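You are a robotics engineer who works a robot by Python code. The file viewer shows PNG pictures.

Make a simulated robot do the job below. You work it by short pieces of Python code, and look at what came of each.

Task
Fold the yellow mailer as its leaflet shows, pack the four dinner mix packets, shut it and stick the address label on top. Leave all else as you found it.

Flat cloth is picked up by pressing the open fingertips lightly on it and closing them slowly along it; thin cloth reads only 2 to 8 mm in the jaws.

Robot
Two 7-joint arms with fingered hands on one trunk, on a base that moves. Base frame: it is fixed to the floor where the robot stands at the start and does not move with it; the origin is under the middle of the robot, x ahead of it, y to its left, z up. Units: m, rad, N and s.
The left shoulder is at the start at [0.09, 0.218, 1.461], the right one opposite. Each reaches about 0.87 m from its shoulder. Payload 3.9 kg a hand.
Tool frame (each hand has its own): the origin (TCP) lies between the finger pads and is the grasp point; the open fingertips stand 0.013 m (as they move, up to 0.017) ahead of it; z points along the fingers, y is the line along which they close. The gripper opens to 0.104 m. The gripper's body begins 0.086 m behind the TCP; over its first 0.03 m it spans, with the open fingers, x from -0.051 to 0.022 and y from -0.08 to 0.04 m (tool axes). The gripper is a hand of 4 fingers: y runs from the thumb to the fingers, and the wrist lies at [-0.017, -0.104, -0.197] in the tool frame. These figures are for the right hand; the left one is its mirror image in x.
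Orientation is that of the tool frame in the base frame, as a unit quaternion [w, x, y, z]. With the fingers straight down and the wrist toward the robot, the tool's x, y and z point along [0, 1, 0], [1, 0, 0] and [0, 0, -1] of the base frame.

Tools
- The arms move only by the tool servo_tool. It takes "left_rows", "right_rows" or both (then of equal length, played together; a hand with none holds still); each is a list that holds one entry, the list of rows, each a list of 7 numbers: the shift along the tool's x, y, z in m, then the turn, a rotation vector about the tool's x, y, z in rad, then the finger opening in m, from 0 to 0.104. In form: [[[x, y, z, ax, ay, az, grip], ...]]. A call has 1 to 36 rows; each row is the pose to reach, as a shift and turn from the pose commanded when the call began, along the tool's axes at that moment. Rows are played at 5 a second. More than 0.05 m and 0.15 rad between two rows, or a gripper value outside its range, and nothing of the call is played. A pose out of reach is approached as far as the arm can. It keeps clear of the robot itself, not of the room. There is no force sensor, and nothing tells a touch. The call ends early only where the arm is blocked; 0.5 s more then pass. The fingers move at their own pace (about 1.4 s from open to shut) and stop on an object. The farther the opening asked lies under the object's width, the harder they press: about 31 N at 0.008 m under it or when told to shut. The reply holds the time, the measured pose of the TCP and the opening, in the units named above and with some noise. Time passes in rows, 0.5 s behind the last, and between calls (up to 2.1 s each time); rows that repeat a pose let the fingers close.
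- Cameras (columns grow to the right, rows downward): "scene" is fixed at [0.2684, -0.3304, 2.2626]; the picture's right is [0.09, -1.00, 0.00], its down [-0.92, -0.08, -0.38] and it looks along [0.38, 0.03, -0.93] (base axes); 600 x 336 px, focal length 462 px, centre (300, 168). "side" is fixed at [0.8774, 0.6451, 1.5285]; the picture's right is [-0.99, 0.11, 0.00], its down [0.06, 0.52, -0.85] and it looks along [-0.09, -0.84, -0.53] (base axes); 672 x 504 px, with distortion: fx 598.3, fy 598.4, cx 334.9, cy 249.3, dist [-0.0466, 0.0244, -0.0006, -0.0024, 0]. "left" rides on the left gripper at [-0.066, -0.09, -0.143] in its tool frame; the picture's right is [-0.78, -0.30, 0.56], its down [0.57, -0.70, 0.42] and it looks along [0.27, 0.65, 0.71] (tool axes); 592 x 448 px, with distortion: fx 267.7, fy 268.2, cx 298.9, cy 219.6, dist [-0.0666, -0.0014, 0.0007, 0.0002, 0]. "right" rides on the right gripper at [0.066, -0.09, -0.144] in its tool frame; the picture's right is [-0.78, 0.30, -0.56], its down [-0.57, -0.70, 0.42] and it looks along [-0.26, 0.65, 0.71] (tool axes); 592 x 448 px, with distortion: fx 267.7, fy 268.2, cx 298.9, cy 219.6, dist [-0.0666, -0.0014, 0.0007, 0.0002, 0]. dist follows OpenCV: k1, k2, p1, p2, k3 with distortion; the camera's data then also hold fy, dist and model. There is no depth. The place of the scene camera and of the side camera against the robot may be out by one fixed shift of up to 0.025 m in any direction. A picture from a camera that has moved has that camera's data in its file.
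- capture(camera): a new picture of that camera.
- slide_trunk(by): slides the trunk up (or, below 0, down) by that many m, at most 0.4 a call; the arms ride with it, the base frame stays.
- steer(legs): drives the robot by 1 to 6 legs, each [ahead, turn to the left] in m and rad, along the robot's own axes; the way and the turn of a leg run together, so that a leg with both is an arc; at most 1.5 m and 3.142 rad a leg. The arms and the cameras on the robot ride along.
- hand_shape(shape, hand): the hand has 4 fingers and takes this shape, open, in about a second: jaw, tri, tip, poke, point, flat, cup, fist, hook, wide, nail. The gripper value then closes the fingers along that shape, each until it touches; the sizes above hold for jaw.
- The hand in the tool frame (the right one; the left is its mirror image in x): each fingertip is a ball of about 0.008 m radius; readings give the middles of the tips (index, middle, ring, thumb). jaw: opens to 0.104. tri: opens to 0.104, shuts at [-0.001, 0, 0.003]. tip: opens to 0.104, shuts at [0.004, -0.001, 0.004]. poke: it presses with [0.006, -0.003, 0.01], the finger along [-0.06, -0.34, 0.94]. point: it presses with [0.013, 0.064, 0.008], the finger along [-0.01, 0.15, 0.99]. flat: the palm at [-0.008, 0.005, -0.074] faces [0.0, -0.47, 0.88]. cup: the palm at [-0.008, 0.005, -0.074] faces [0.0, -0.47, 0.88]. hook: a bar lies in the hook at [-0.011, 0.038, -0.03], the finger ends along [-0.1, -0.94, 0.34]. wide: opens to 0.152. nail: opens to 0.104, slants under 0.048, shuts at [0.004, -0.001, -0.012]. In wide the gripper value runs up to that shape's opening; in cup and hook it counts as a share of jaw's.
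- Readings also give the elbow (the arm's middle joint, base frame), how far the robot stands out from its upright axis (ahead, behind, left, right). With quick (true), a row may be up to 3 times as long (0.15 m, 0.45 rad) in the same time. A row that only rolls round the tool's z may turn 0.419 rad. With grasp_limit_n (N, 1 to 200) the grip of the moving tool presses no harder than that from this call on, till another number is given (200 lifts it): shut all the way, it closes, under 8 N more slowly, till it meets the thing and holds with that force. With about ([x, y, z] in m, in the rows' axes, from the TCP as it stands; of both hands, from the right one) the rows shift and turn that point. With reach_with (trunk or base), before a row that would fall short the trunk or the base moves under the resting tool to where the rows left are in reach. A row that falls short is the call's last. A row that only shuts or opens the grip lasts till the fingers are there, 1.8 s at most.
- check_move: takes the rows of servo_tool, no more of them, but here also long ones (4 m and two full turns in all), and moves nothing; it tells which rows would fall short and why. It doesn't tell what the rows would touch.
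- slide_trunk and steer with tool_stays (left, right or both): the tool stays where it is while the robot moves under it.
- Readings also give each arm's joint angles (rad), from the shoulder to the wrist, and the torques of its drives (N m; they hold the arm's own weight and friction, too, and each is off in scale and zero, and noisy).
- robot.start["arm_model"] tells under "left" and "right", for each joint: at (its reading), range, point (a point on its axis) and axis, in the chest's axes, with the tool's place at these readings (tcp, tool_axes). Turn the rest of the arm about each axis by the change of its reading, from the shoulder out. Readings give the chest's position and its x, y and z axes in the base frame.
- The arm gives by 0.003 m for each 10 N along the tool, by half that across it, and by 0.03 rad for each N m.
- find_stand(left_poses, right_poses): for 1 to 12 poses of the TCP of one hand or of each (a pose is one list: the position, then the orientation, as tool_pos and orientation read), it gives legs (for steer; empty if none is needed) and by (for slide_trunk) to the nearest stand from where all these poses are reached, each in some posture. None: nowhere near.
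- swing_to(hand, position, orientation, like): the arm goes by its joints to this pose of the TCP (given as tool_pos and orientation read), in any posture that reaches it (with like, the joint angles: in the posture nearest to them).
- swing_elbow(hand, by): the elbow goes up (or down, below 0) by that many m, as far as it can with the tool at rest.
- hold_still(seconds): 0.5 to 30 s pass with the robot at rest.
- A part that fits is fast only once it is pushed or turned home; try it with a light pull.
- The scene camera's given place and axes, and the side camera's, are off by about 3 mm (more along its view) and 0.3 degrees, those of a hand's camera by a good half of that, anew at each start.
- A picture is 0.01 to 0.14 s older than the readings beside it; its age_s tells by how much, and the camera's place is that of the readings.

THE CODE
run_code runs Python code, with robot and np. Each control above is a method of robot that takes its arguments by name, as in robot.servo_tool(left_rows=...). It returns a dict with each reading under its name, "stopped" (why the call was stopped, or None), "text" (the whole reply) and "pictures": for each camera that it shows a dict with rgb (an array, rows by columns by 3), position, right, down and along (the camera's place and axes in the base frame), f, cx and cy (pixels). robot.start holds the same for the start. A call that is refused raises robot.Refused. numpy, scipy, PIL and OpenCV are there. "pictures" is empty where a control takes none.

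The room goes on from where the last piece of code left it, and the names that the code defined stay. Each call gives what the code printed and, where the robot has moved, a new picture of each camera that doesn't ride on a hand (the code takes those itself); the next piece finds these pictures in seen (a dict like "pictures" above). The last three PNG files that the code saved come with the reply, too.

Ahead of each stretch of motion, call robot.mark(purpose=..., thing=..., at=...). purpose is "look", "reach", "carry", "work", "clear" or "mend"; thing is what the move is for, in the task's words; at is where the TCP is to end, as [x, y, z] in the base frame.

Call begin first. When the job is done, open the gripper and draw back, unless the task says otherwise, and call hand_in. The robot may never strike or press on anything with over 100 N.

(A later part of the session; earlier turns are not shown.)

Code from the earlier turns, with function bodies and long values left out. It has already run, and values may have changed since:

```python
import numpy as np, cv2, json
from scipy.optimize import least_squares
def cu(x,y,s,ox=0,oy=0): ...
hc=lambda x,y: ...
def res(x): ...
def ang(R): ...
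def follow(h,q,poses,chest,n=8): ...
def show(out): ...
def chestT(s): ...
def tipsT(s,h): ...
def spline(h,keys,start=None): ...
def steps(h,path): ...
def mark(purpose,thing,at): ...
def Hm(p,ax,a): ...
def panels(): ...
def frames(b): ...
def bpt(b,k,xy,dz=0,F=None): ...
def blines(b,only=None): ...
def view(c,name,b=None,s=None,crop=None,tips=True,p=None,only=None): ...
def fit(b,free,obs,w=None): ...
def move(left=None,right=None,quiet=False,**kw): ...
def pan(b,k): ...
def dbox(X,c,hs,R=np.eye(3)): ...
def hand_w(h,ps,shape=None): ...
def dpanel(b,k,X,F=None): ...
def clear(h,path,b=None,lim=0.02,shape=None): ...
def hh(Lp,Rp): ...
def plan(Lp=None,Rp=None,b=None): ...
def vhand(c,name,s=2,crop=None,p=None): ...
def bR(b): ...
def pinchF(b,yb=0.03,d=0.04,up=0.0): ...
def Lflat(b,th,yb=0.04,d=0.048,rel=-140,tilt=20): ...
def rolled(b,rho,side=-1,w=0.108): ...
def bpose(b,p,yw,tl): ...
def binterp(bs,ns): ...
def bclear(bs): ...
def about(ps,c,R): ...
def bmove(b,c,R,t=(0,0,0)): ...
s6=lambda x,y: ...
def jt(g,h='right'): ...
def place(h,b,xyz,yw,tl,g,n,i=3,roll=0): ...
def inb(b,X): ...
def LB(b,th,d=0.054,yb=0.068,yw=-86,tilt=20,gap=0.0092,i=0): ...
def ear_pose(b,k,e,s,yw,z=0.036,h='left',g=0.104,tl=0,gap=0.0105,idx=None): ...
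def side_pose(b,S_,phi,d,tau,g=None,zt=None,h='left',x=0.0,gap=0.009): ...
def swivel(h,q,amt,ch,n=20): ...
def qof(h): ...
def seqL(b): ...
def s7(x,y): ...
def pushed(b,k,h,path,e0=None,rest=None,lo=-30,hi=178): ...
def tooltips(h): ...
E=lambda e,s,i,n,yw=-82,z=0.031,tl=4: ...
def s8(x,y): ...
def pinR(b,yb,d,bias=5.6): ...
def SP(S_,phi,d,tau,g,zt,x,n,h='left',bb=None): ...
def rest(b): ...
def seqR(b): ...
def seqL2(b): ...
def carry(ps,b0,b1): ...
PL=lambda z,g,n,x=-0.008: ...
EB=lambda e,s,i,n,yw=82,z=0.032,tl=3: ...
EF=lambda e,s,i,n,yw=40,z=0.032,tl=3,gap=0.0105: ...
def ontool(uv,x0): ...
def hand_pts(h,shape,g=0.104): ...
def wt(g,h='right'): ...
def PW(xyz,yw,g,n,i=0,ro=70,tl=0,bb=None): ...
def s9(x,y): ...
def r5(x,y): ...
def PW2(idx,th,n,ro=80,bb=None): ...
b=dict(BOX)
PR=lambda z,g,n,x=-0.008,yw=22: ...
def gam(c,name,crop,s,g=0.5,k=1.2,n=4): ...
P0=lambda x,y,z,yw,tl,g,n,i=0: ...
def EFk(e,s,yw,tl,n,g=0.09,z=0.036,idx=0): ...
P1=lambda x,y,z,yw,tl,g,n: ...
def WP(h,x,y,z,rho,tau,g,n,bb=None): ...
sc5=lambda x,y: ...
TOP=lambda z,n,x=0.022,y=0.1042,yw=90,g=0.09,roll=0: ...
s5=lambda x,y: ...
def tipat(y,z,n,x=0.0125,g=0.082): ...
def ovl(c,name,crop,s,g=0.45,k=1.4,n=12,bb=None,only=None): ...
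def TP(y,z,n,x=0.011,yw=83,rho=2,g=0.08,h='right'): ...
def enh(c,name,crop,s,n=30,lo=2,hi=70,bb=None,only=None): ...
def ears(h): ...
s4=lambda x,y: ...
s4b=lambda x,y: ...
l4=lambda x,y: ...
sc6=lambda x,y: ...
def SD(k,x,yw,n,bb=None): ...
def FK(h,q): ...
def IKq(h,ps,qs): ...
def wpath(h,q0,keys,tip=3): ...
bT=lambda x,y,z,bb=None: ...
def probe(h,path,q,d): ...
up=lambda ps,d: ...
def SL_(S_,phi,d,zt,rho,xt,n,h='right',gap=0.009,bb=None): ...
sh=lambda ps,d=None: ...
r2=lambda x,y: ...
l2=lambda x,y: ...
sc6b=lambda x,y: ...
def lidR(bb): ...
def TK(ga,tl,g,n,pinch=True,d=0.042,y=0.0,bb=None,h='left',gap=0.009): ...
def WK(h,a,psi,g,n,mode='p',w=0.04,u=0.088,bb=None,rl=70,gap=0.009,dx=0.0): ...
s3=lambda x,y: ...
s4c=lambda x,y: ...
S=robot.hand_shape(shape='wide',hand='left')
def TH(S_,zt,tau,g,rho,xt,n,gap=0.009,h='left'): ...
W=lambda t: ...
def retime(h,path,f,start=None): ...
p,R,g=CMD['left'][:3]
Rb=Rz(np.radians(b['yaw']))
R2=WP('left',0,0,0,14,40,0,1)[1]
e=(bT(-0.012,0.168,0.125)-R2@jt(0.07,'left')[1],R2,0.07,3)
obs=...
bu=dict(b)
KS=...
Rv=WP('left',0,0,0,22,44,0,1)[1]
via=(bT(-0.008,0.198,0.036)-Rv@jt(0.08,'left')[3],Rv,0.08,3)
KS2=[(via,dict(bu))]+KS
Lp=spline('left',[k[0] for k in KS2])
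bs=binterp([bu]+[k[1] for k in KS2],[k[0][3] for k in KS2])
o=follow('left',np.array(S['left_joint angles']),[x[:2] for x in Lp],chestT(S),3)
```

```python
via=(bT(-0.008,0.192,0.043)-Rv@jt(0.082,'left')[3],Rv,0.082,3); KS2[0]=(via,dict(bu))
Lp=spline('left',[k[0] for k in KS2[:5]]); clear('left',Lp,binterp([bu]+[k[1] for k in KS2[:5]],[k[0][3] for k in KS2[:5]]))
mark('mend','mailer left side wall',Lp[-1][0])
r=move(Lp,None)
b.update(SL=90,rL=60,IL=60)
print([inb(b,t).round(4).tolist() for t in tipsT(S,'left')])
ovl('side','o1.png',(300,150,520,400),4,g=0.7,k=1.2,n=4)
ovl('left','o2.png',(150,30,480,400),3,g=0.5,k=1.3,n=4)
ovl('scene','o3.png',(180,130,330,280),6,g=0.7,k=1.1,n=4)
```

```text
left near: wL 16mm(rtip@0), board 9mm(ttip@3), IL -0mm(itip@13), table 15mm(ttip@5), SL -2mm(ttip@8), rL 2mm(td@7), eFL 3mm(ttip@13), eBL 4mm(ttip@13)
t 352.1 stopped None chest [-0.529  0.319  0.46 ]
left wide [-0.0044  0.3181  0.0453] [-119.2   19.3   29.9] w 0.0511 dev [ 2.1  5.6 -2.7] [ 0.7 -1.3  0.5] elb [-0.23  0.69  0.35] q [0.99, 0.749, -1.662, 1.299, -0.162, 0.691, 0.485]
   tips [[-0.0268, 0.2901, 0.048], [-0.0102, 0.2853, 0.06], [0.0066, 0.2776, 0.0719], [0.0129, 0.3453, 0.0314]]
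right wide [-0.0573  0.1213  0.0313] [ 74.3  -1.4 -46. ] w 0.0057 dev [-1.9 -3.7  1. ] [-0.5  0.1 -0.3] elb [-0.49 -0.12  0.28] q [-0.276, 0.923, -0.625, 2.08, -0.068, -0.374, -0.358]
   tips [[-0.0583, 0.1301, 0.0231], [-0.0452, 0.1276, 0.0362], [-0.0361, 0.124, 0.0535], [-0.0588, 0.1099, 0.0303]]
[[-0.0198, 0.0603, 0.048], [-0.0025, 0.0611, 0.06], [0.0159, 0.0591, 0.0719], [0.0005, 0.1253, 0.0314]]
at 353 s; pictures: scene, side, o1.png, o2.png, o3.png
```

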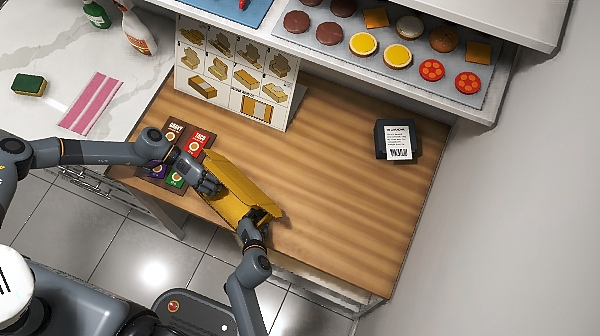

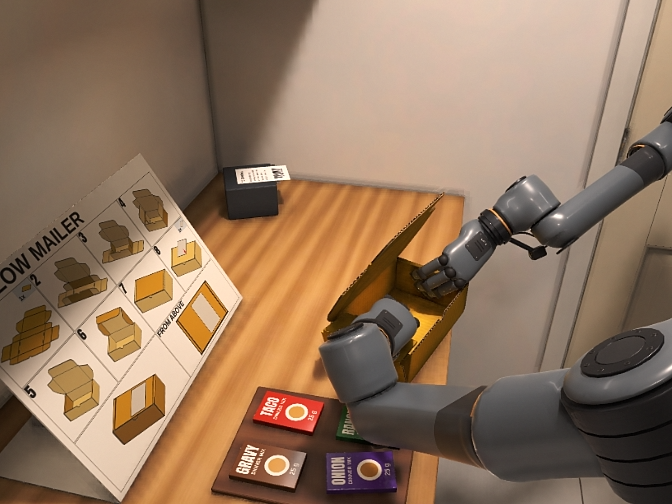

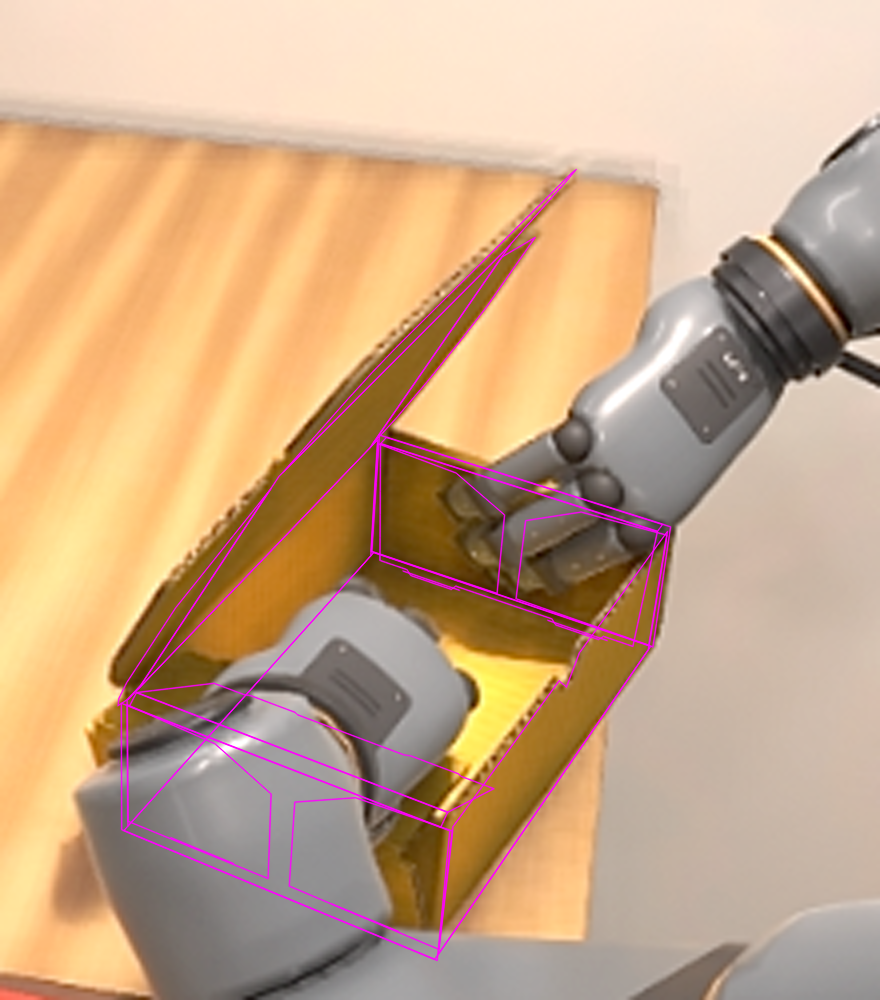

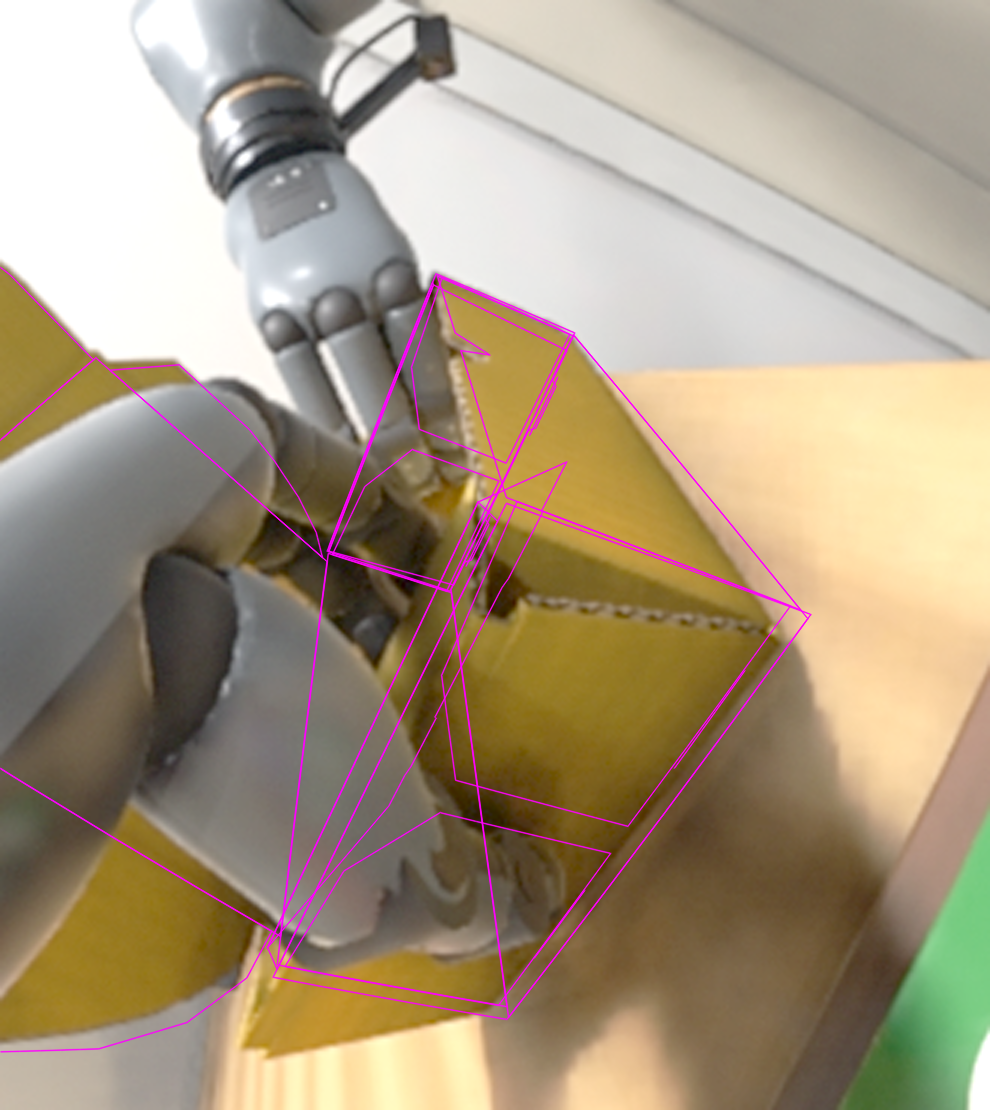

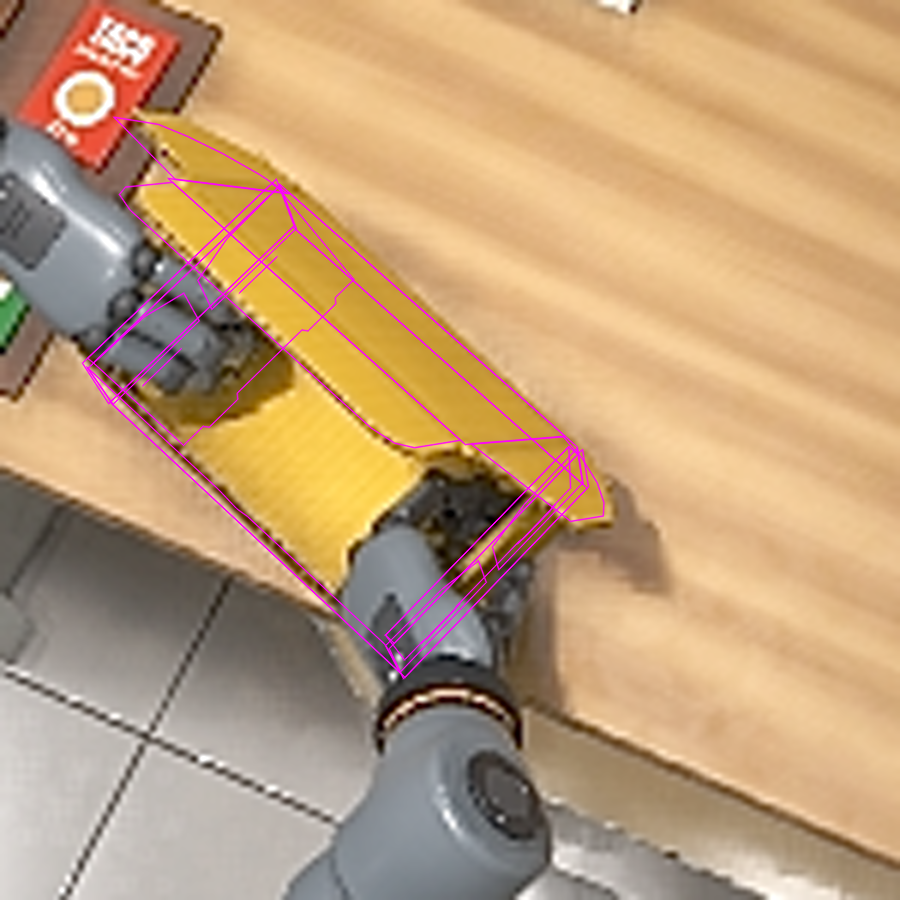

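```python
Lp=spline('left',[TH(76,0.034,38,0.074,25,-0.002,3),TH(92,0.034,36,0.072,25,-0.002,3)])
for x in Lp: print([inb(b,x[0]+x[1]@t).round(4).tolist() for t in jt(x[2],'left')[[0,3]]])
plan(Lp,None,dict(b,SL=75,rL=52,IL=53))
r=move(Lp,None)
print([inb(b,t).round(4).tolist() for t in tipsT(S,'left')])
ovl('side','o1.png',(300,150,520,400),4,g=0.7,k=1.2,n=4)
ovl('left','o2.png',(150,30,480,400),3,g=0.5,k=1.3,n=4)
```

```text
[[-0.0233, 0.0552, 0.0576], [-0.0012, 0.1196, 0.0346]]
[[-0.0299, 0.0532, 0.0695], [-0.0014, 0.1236, 0.0333]]
[[-0.0342, 0.0525, 0.0768], [-0.002, 0.125, 0.0328]]
[[-0.0342, 0.05, 0.0774], [-0.0024, 0.1224, 0.0342]]
[[-0.0332, 0.0455, 0.0772], [-0.0022, 0.1181, 0.0356]]
[[-0.0325, 0.0432, 0.077], [-0.002, 0.1158, 0.0363]]
left n 6 steps [0.006 0.126]
  err 0.000 ymin 0.45 marg 0.91
  q [ 0.96  0.65 -1.64  1.1  -0.06  1.02  0.45] err 0.000 elb [-0.23  0.67  0.33] wr [0.02 0.51 0.16] ymin 0.45 marg 0.92 j3
every row is in reach
left 
  left near: eFL 2mm(ttip@5), eBL 3mm(ttip@5), SL -8mm(ttip@4), rL 4mm(td@5), IL -5mm(itip@1)
  hand-hand (np.float64(0.089), 'mtip', 'rpip', 5)
t 354.6 stopped None chest [-0.529  0.319  0.46 ]
left wide [-0.016   0.3098  0.0564] [-126.1   31.3   31. ] w 0.0757 dev [-1.8  1.9 -4.5] [ 0.2 -1.2 -0.1] elb [-0.23  0.67  0.33] q [0.949, 0.66, -1.632, 1.117, -0.072, 1.0, 0.426]
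   tips [[-0.0474, 0.2807, 0.0709], [-0.0276, 0.2745, 0.0817], [-0.0103, 0.2684, 0.0928], [0.0084, 0.3408, 0.0296]]
right wide [-0.0572  0.1234  0.0305] [ 74.4  -1.1 -45.9] w 0.0056 dev [-1.8 -1.6  0.2] [-0.2  0.1 -0.1] elb [-0.49 -0.12  0.27] q [-0.272, 0.922, -0.628, 2.079, -0.066, -0.372, -0.36]
   tips [[-0.0582, 0.1322, 0.0223], [-0.0451, 0.1296, 0.0354], [-0.036, 0.126, 0.0527], [-0.0586, 0.112, 0.0295]]
[[-0.0364, 0.045, 0.0709], [-0.0156, 0.0453, 0.0817], [0.0028, 0.045, 0.0928], [-0.0024, 0.1196, 0.0296]]
at 355 s; pictures: scene, side, o1.png, o2.png
```

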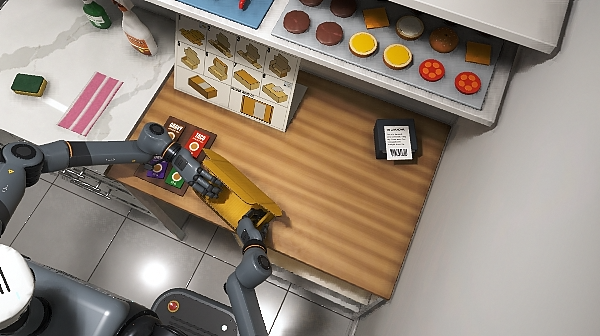

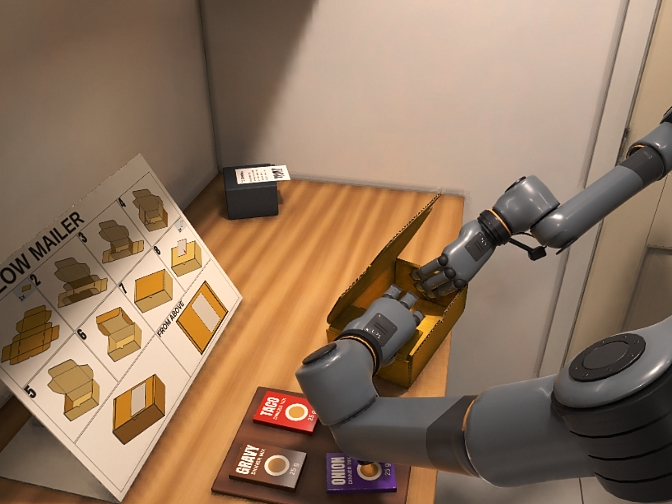

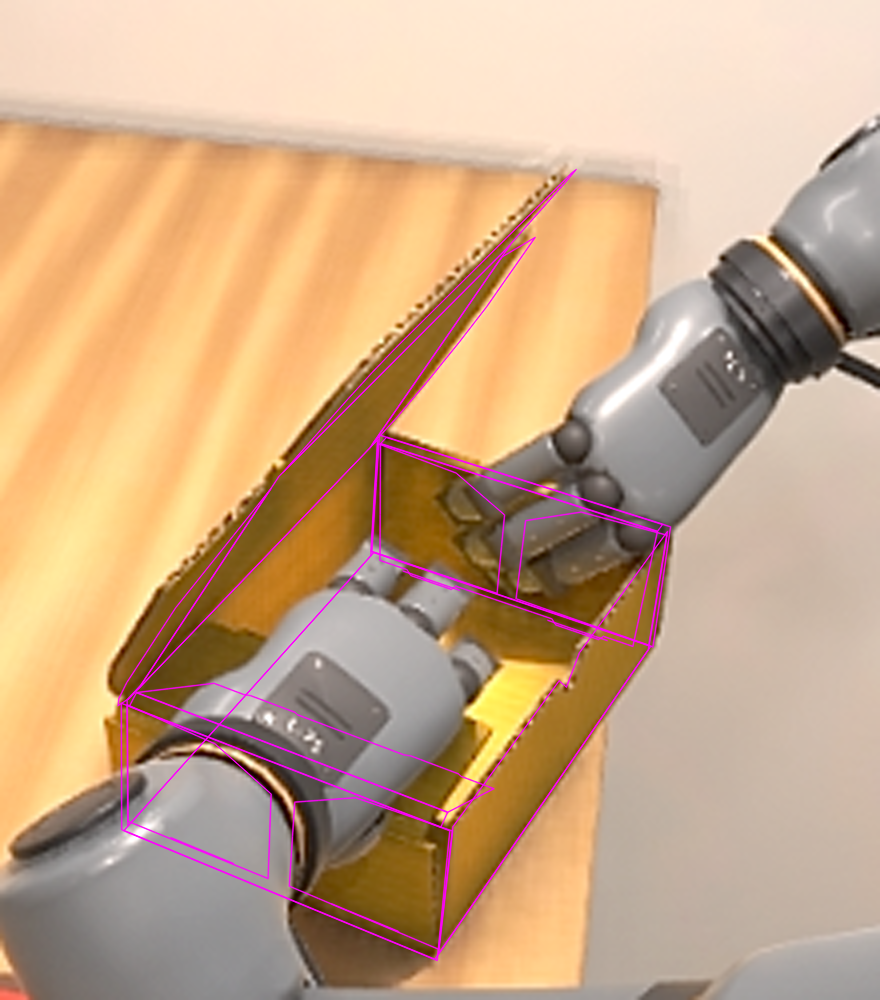

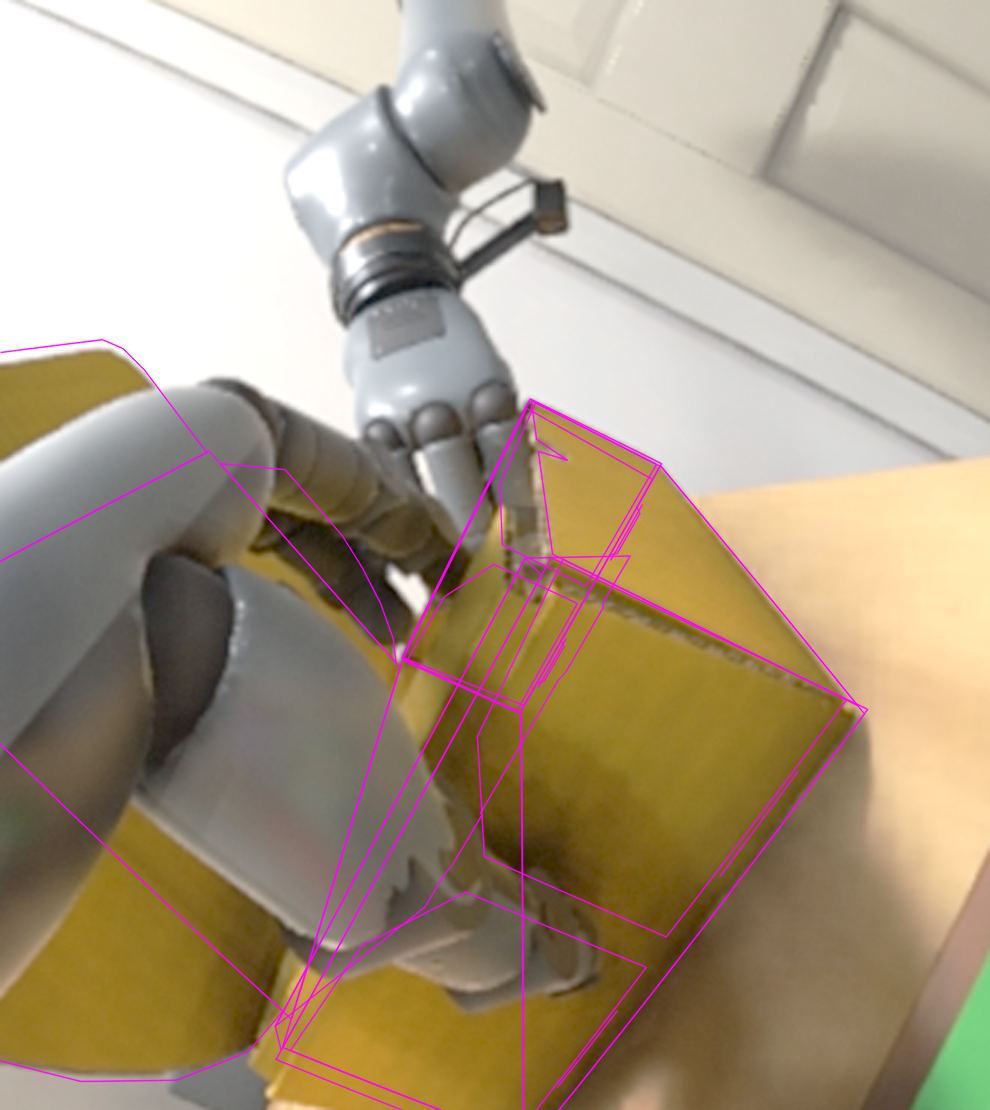

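```python
gam('side','o1.png',(320,280,440,400),8,g=0.6,k=1.2,n=8)
gam('left','o2.png',(260,170,380,290),8,g=0.5,k=1.3,n=8)
gam('right','o3.png',(280,20,460,200),5,g=0.5,k=1.3,n=8)
```

```text
at 355 s; pictures: o1.png, o2.png, o3.png
```

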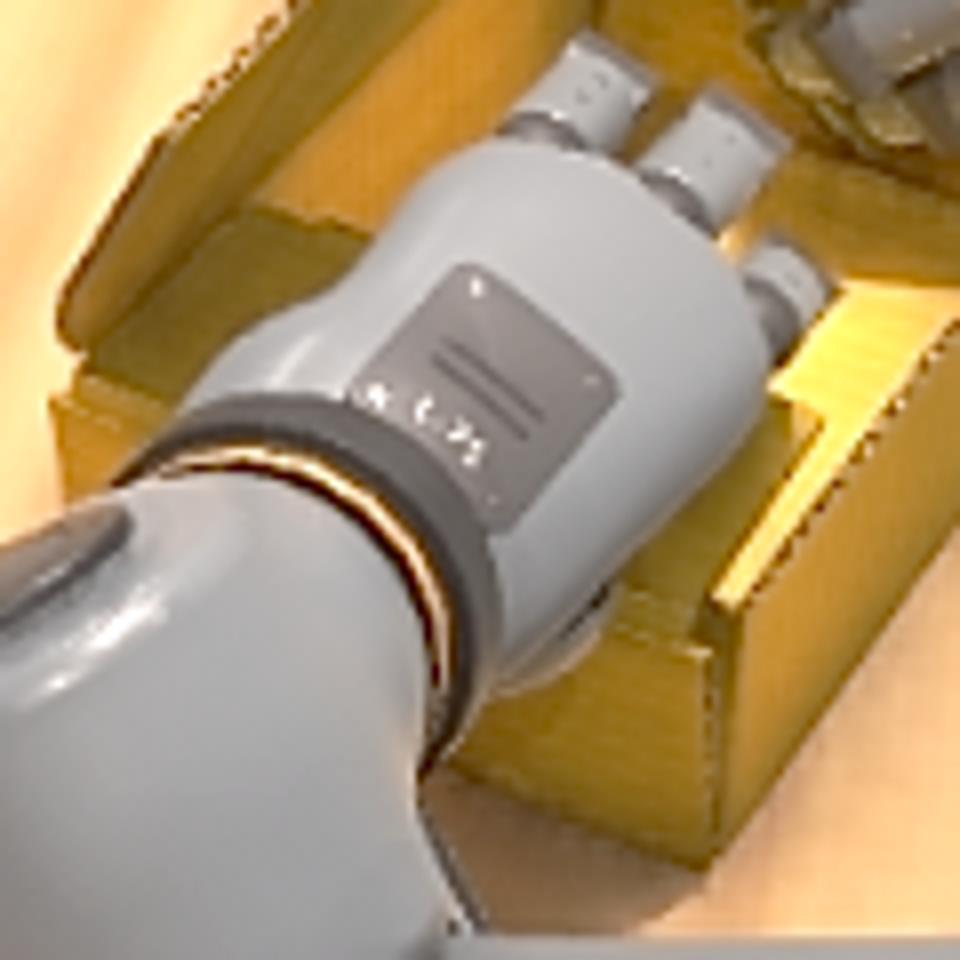

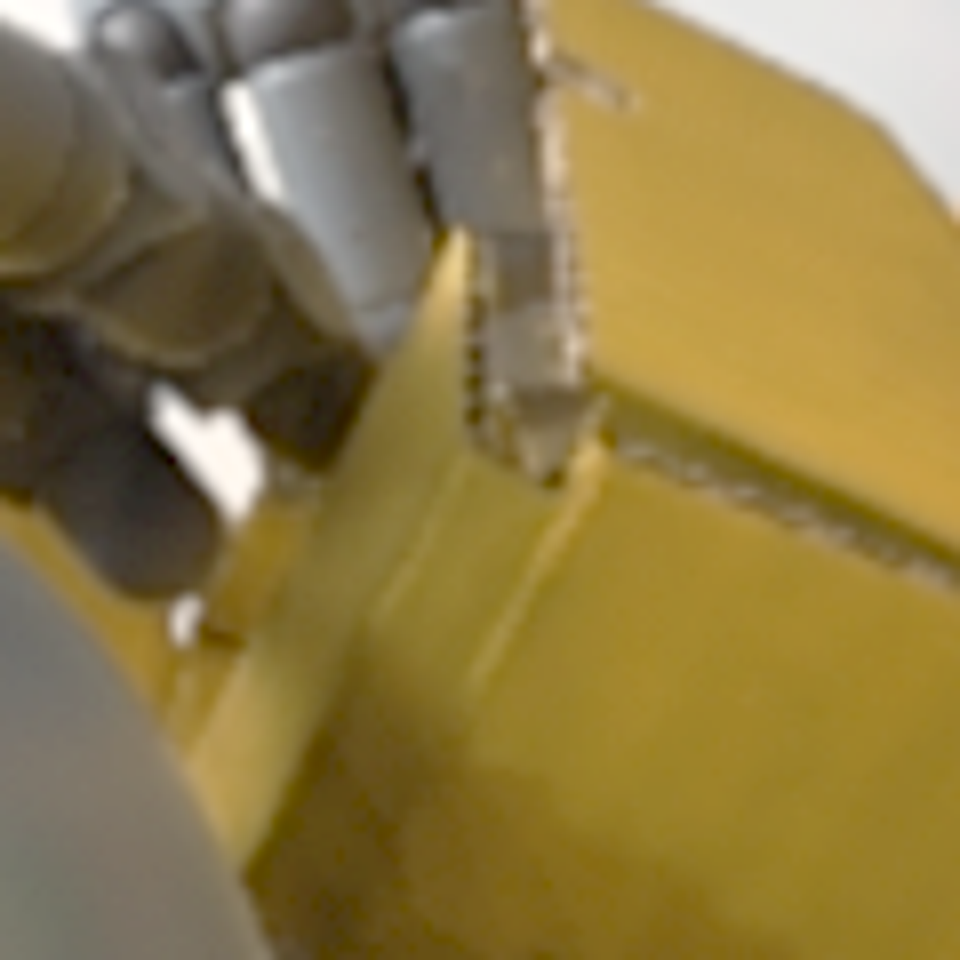

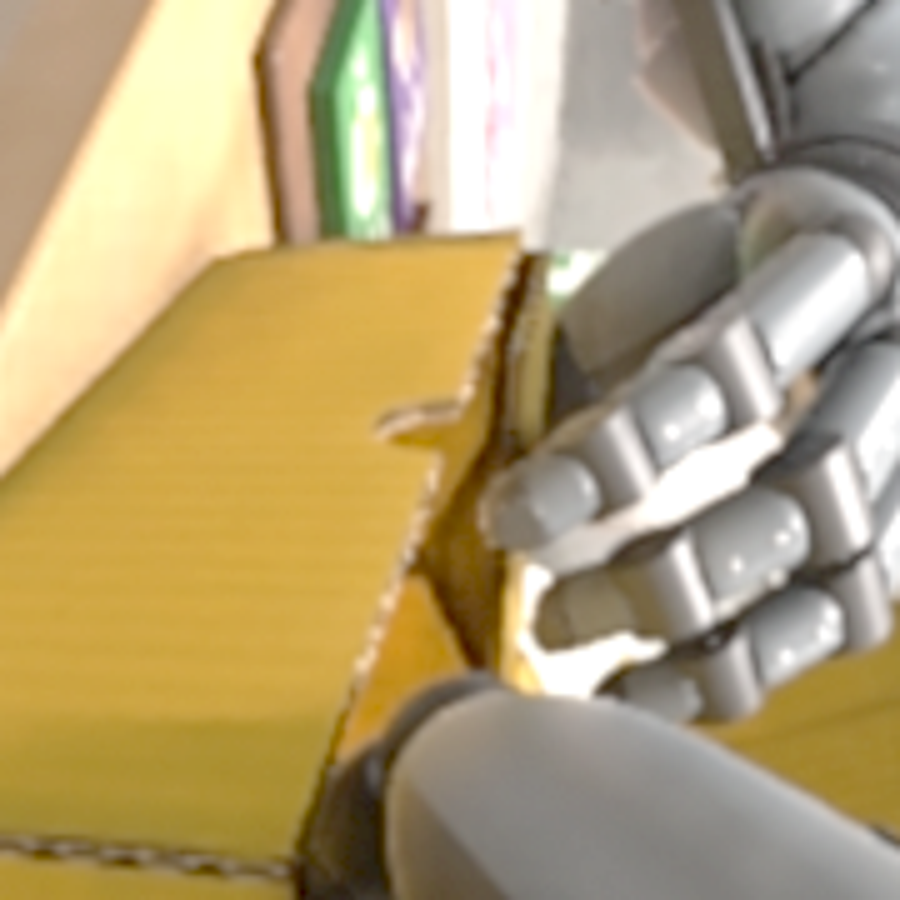

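```python
l8=lambda x,y: cu(x,y,8,260,170); s8=lambda x,y: cu(x,y,8,320,280); l3=lambda x,y: cu(x,y,3,150,30)
obs=[('left','SL',(-0.0675,0.171),l8(600,447)),('left','rL',(-0.064,0.171),l8(556,488)),('left','IL',(-0.064,0.177),l8(475,445)),('left','IL',(-0.0605,0.2385),l8(470,228)),('left','F',(-0.129,0.105),l8(595,380)),('left','SL',(-0.0675,0.108),l3(858,713)),('left','F',(-0.129,-0.105),l3(530,402)),('left','SR',(-0.0675,-0.108),l3(660,465)),
('side','SL',(-0.0675,0.171),s8(712,652)),('side','SL',(0.0675,0.171),s8(52,402)),('side','IL',(0.064,0.177),s8(88,368)),('side','IL',(-0.064,0.177),s8(698,622)),('side','IL',(-0.0605,0.2385),s8(822,418)),('side','IL',(0.0605,0.2385),s8(245,205)),('side','SL',(-0.0675,0.108),s8(708,866)),('side','F',(-0.129,0.105),s8(728,612))]
b.update(SL=85,rL=20,IL=85)
fit(b,['x','y','yaw','F','SL','rL','IL'],obs)
print([inb(b,t).round(4).tolist() for t in tipsT(S,'left')],[inb(b,t).round(4).tolist() for t in tipsT(S,'right')])
for k,xy in [('IL',(0,0.177)),('IL',(0,0.2385))]: print(inb(b,bpt(b,k,xy)).round(4))
```

```text
{'x': -0.0264, 'y': 0.2252, 'yaw': -18.6, 'F': 89.5, 'SL': 81.0, 'rL': 16.7, 'IL': 82.4} res [0.6 1.5 0.5 0.8 1.9 0.8 0.2 0.3 0.4 1.3 2.4 0.7 0.4 0.9 1.1 1.3]
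[[-0.0377, 0.0459, 0.0709], [-0.0169, 0.0463, 0.0817], [0.0015, 0.0461, 0.0928], [-0.004, 0.1206, 0.0296]] [[-0.0004, -0.0983, 0.0223], [0.0128, -0.0965, 0.0354], [0.0226, -0.0971, 0.0527], [0.0057, -0.1175, 0.0295]]
[-0.      0.1171  0.0702]
[-0.      0.0556  0.07  ]
at 355 s; pictures: none, as the robot has not moved
```

```python
def SL2(S_,r1,r2,d,zt,rho,xt,n,gap=0.009,h='left',dz=0.0025,lift=0.0):
    b_=dict(b,SL=S_,rL=r1,IL=r2); h1,dv,nr,_=pan(b_,'IL'); h2,d2,n2,_=pan(b_,'SL'); Xb=bR(b)[:,0]
    t=h2+zt*d2+gap*n2+xt*Xb
    def pose(v):
        R=WP(h,0,0,0,rho,v[0],v[1],1)[1]; J=jt(v[1],h); return t-R@J[3],R,J
    def res(v):
        p,R,J=pose(v); P=p+J[:3]@R.T; return [((P-h1)@nr).min()-gap-lift,(P[0]-h1)@dv-d]
    v=least_squares(res,[10,0.04],x_scale=[1,0.001]).x; p,R,J=pose(v)
    return (p+np.array([0,0,dz]),R,float(v[1]),n),b_
KS=[SL2(83,17,82,0.058,0.030,25,-0.003,2,lift=0.010),SL2(92,17,82,0.048,0.031,25,-0.003,3,lift=0.009),SL2(92,22,88,0.046,0.031,26,-0.002,2),SL2(91.5,32,98,0.047,0.031,28,0.0,3),SL2(91.5,42,108,0.049,0.030,34,0.003,3)]
for k in KS: print(round(k[0][2],4),ang(k[0][1]),[inb(b,k[0][0]+k[0][1]@t).round(4).tolist() for t in jt(k[0][2],'left')[[0,3]]])
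Lp=spline('left',[k[0] for k in KS]); bs=binterp([b]+[k[1] for k in KS],[k[0][3] for k in KS])
plan(Lp,None,bs)
```

```text
0.0774 [-133.6   42.2   34.8] [[-0.0413, 0.056, 0.0899], [-0.003, 0.1206, 0.0332]]
0.0676 [-130.2   38.2   32.5] [[-0.0357, 0.0533, 0.0816], [-0.003, 0.1159, 0.0358]]
0.0528 [-124.7   29.6   30.3] [[-0.0264, 0.0573, 0.0641], [-0.002, 0.1159, 0.0358]]
0.0414 [-118.8   18.3   29.6] [[-0.0168, 0.0619, 0.0481], [-0.0, 0.1162, 0.0357]]
0.0294 [-112.3    5.5   34.2] [[-0.006, 0.0709, 0.0331], [0.003, 0.1162, 0.0347]]
left n 13 steps [0.005 0.113]
  err 0.000 ymin 0.42 marg 0.65
  q [ 1.05  0.79 -1.72  1.49 -0.3   0.29  0.58] err 0.000 elb [-0.23  0.7   0.37] wr [-0.04  0.46  0.2 ] ymin 0.42 marg 0.84 j3
every row is in reach
left 
  left near: eFL 2mm(ttip@4), eBL 2mm(ttip@12), SL -3mm(ttip@0), rL 13mm(td@0), IL 1mm(itip@12), F 19mm(ip@12)
  hand-hand (np.float64(0.093), 'mpip', 'rpip', 12)
at 355 s; pictures: scene, side
```

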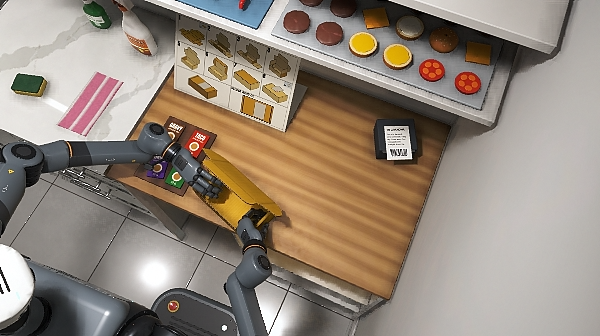

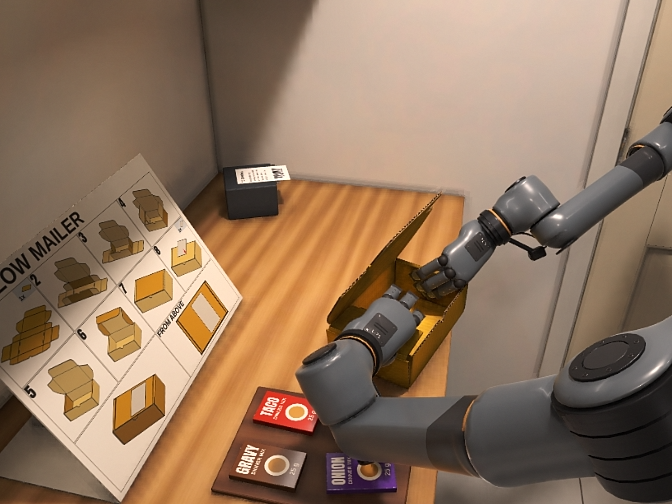

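```python
Yb=bR(b)[:,1]
KS=[SL2(83,17,82,0.052,0.030,25,-0.003,2,lift=0.009),SL2(92,17,82,0.043,0.031,25,-0.003,3,lift=0.008),SL2(92,22,88,0.042,0.031,26,-0.002,2),SL2(91.5,32,98,0.045,0.031,28,0.0,3),SL2(91.5,42,108,0.048,0.030,34,0.003,3)]
Lp=spline('left',[sh(k[0],-d*Yb) for k,d in zip(KS,(0.004,0.005,0.004,0.002,0.0005))]); print(steps('left',Lp))
r=move(Lp,None)
b.update(SL=91,rL=42,IL=108)
print([inb(b,t).round(4).tolist() for t in tipsT(S,'left')])
ovl('side','o1.png',(300,150,520,400),4,g=0.7,k=1.2,n=4)
gam('left','o2.png',(200,100,420,330),4,g=0.5,k=1.3,n=6)
gam('right','o3.png',(280,20,460,200),5,g=0.5,k=1.3,n=8)
```

```text
(np.float64(0.005141127368100566), 0.1249877771489358)
t 357.8 stopped None chest [-0.529  0.319  0.46 ]
left wide [0.002  0.3142 0.035 ] [-113.3    6.    35.4] w 0.0338 dev [-1.4  0.1 -4.3] [ 0.1 -1.3 -0.1] elb [-0.23  0.7   0.36] q [1.005, 0.794, -1.684, 1.473, -0.312, 0.311, 0.534]
   tips [[-0.0118, 0.2962, 0.0294], [0.0033, 0.2897, 0.0415], [0.0181, 0.2865, 0.0543], [0.0112, 0.3337, 0.0315]]
right wide [-0.0562  0.1231  0.0312] [ 74.4  -1.1 -45.9] w 0.0055 dev [-0.8 -1.9  0.9] [-0.2  0.1 -0.1] elb [-0.49 -0.12  0.27] q [-0.272, 0.92, -0.628, 2.079, -0.068, -0.372, -0.358]
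   tips [[-0.0571, 0.1319, 0.023], [-0.0441, 0.1294, 0.0361], [-0.035, 0.1257, 0.0534], [-0.0575, 0.1117, 0.0302]]
[[-0.0088, 0.0719, 0.0294], [0.0076, 0.0706, 0.0415], [0.0226, 0.0723, 0.0543], [0.001, 0.1148, 0.0315]]
at 358 s; pictures: scene, side, o1.png, o2.png, o3.png
```

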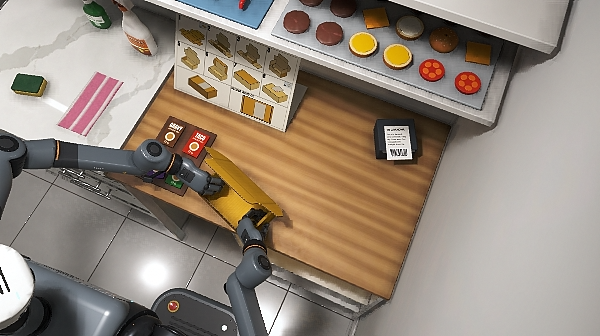

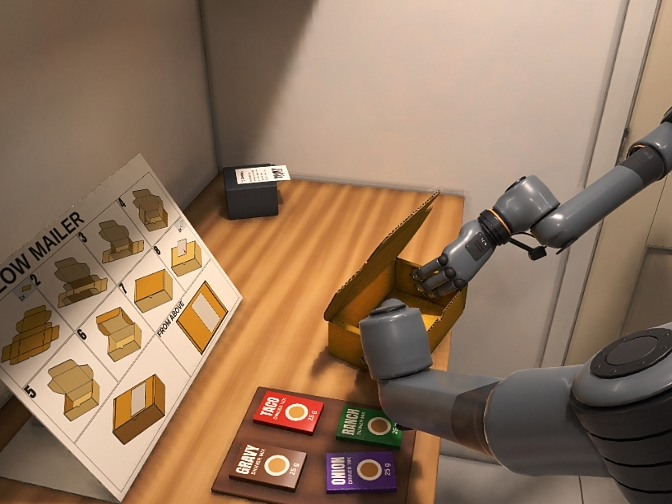

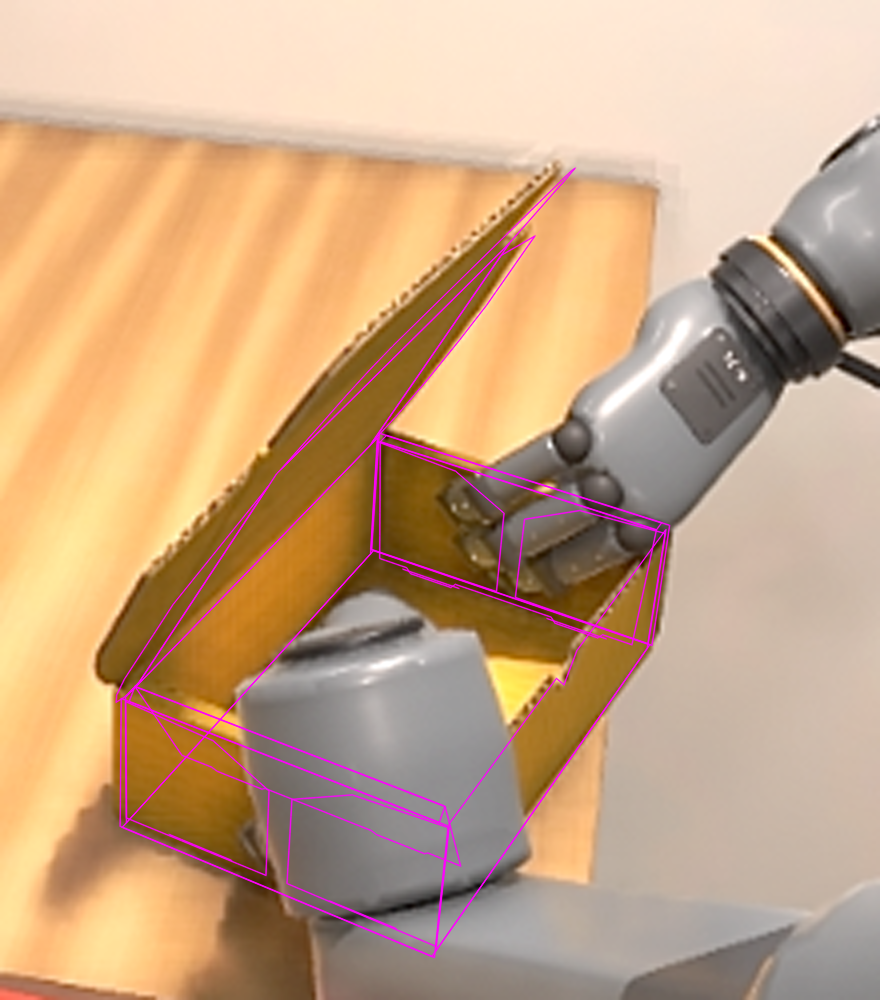

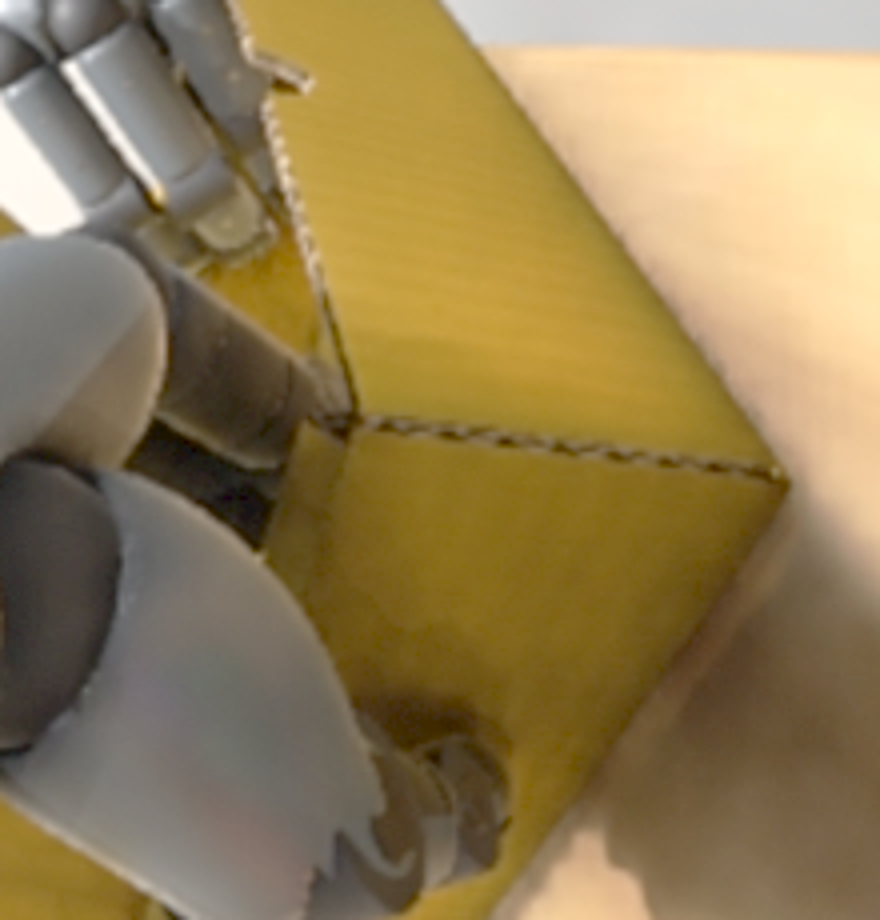

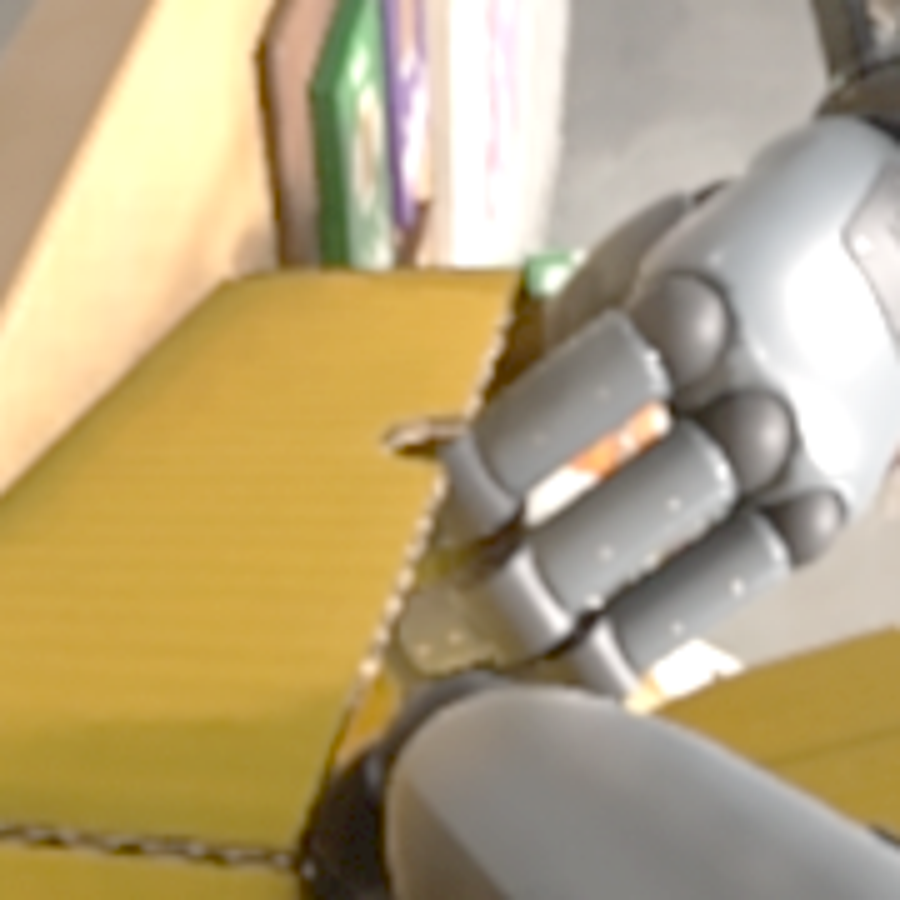

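```python
l4b=lambda x,y: cu(x,y,4,200,100)
obs=[('left','SL',(-0.0675,0.171),l4b(350,422)),('left','rL',(-0.064,0.177),l4b(308,413)),('left','SL',(-0.0675,0.108),l4b(790,480)),('side','SL',(0.0675,0.171),s4c(113,697)),('side','SL',(0.0675,0.108),s4c(115,820)),('side','lid',(0.258,0.097),s4c(262,454)),('side','tuck',(0.316,-0.076),s4c(555,163)),('side','B',(0.129,-0.105),s4c(380,433)),('side','IR',(0.0605,-0.2385),s4c(381,560)),('side','F',(-0.129,-0.105),s4c(668,540))]
fit(b,['x','y','yaw','lid','B','rL'],obs[:-1])
KS=[SL2(91,52,113,0.047,0.029,40,0.007,3,dz=0.004),SL2(90,62,117,0.042,0.029,46,0.011,3,dz=0.004)]
Lp=spline('left',[k[0] for k in KS]); Lp+=[(Lp[-1][0],Lp[-1][1],0.0)]*2
for k in KS: print(round(k[0][2],4),ang(k[0][1]),inb(b,k[0][0]).round(4),[inb(b,k[0][0]+k[0][1]@t).round(4).tolist() for t in jt(k[0][2],'left')[[0,3]]])
print(steps('left',Lp))
r=move(Lp,None)
b.update(SL=90,rL=62,IL=118)
print([inb(b,t).round(4).tolist() for t in tipsT(S,'left')],[inb(b,t).round(4).tolist() for t in tipsT(S,'right')])
ovl('side','o1.png',(300,150,520,400),4,g=0.7,k=1.2,n=4)
gam('left','o2.png',(190,30,390,310),4,g=0.5,k=1.3,n=6)
gam('scene','o3.png',(180,130,330,280),6,g=0.7,k=1.1,n=4)
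```

```text
{'x': -0.0239, 'y': 0.2233, 'yaw': -19.9, 'lid': 23.5, 'B': 90.4, 'rL': 48.0} res [1.5 1.  1.1 1.9 0.9 1.5 0.8 0.4 1.3]
0.0185 [-110.1    0.2   40. ] [0.0052 0.0993 0.0372] [[0.0017, 0.082, 0.0292], [0.007, 0.1165, 0.0352]]
0.008 [-112.6    2.6   46.1] [0.0084 0.1052 0.0375] [[0.0056, 0.093, 0.03], [0.011, 0.117, 0.035]]
(np.float64(0.00507709050831496), 0.0712918930747049)
t 360.5 stopped None chest [-0.529  0.319  0.46 ]
left wide [0.0187 0.3206 0.033 ] [-112.8    1.9   46.7] w 0.0107 dev [-1.1  1.3 -4.5] [ 0.3 -0.9 -0.2] elb [-0.26  0.71  0.32] q [0.813, 0.794, -1.496, 1.489, -0.415, 0.211, 0.333]
   tips [[0.0111, 0.3133, 0.0273], [0.0226, 0.3079, 0.04], [0.0333, 0.3022, 0.054], [0.0241, 0.3283, 0.033]]
right wide [-0.0574  0.1228  0.0314] [ 74.5  -1.2 -46.1] w 0.0055 dev [-2.  -2.3  1.1] [-0.4  0.  -0.1] elb [-0.49 -0.12  0.28] q [-0.272, 0.92, -0.627, 2.08, -0.07, -0.372, -0.358]
   tips [[-0.0583, 0.1329, 0.0237], [-0.0453, 0.1291, 0.0363], [-0.0363, 0.1255, 0.0537], [-0.0588, 0.1114, 0.0304]]
[[0.0022, 0.0966, 0.0273], [0.0149, 0.0954, 0.04], [0.0269, 0.0936, 0.054], [0.0093, 0.115, 0.033]] [[-0.0016, -0.0967, 0.0237], [0.0119, -0.0959, 0.0363], [0.0217, -0.0962, 0.0537], [0.0053, -0.1171, 0.0304]]
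at 361 s; pictures: scene, side, o1.png, o2.png, o3.png
```

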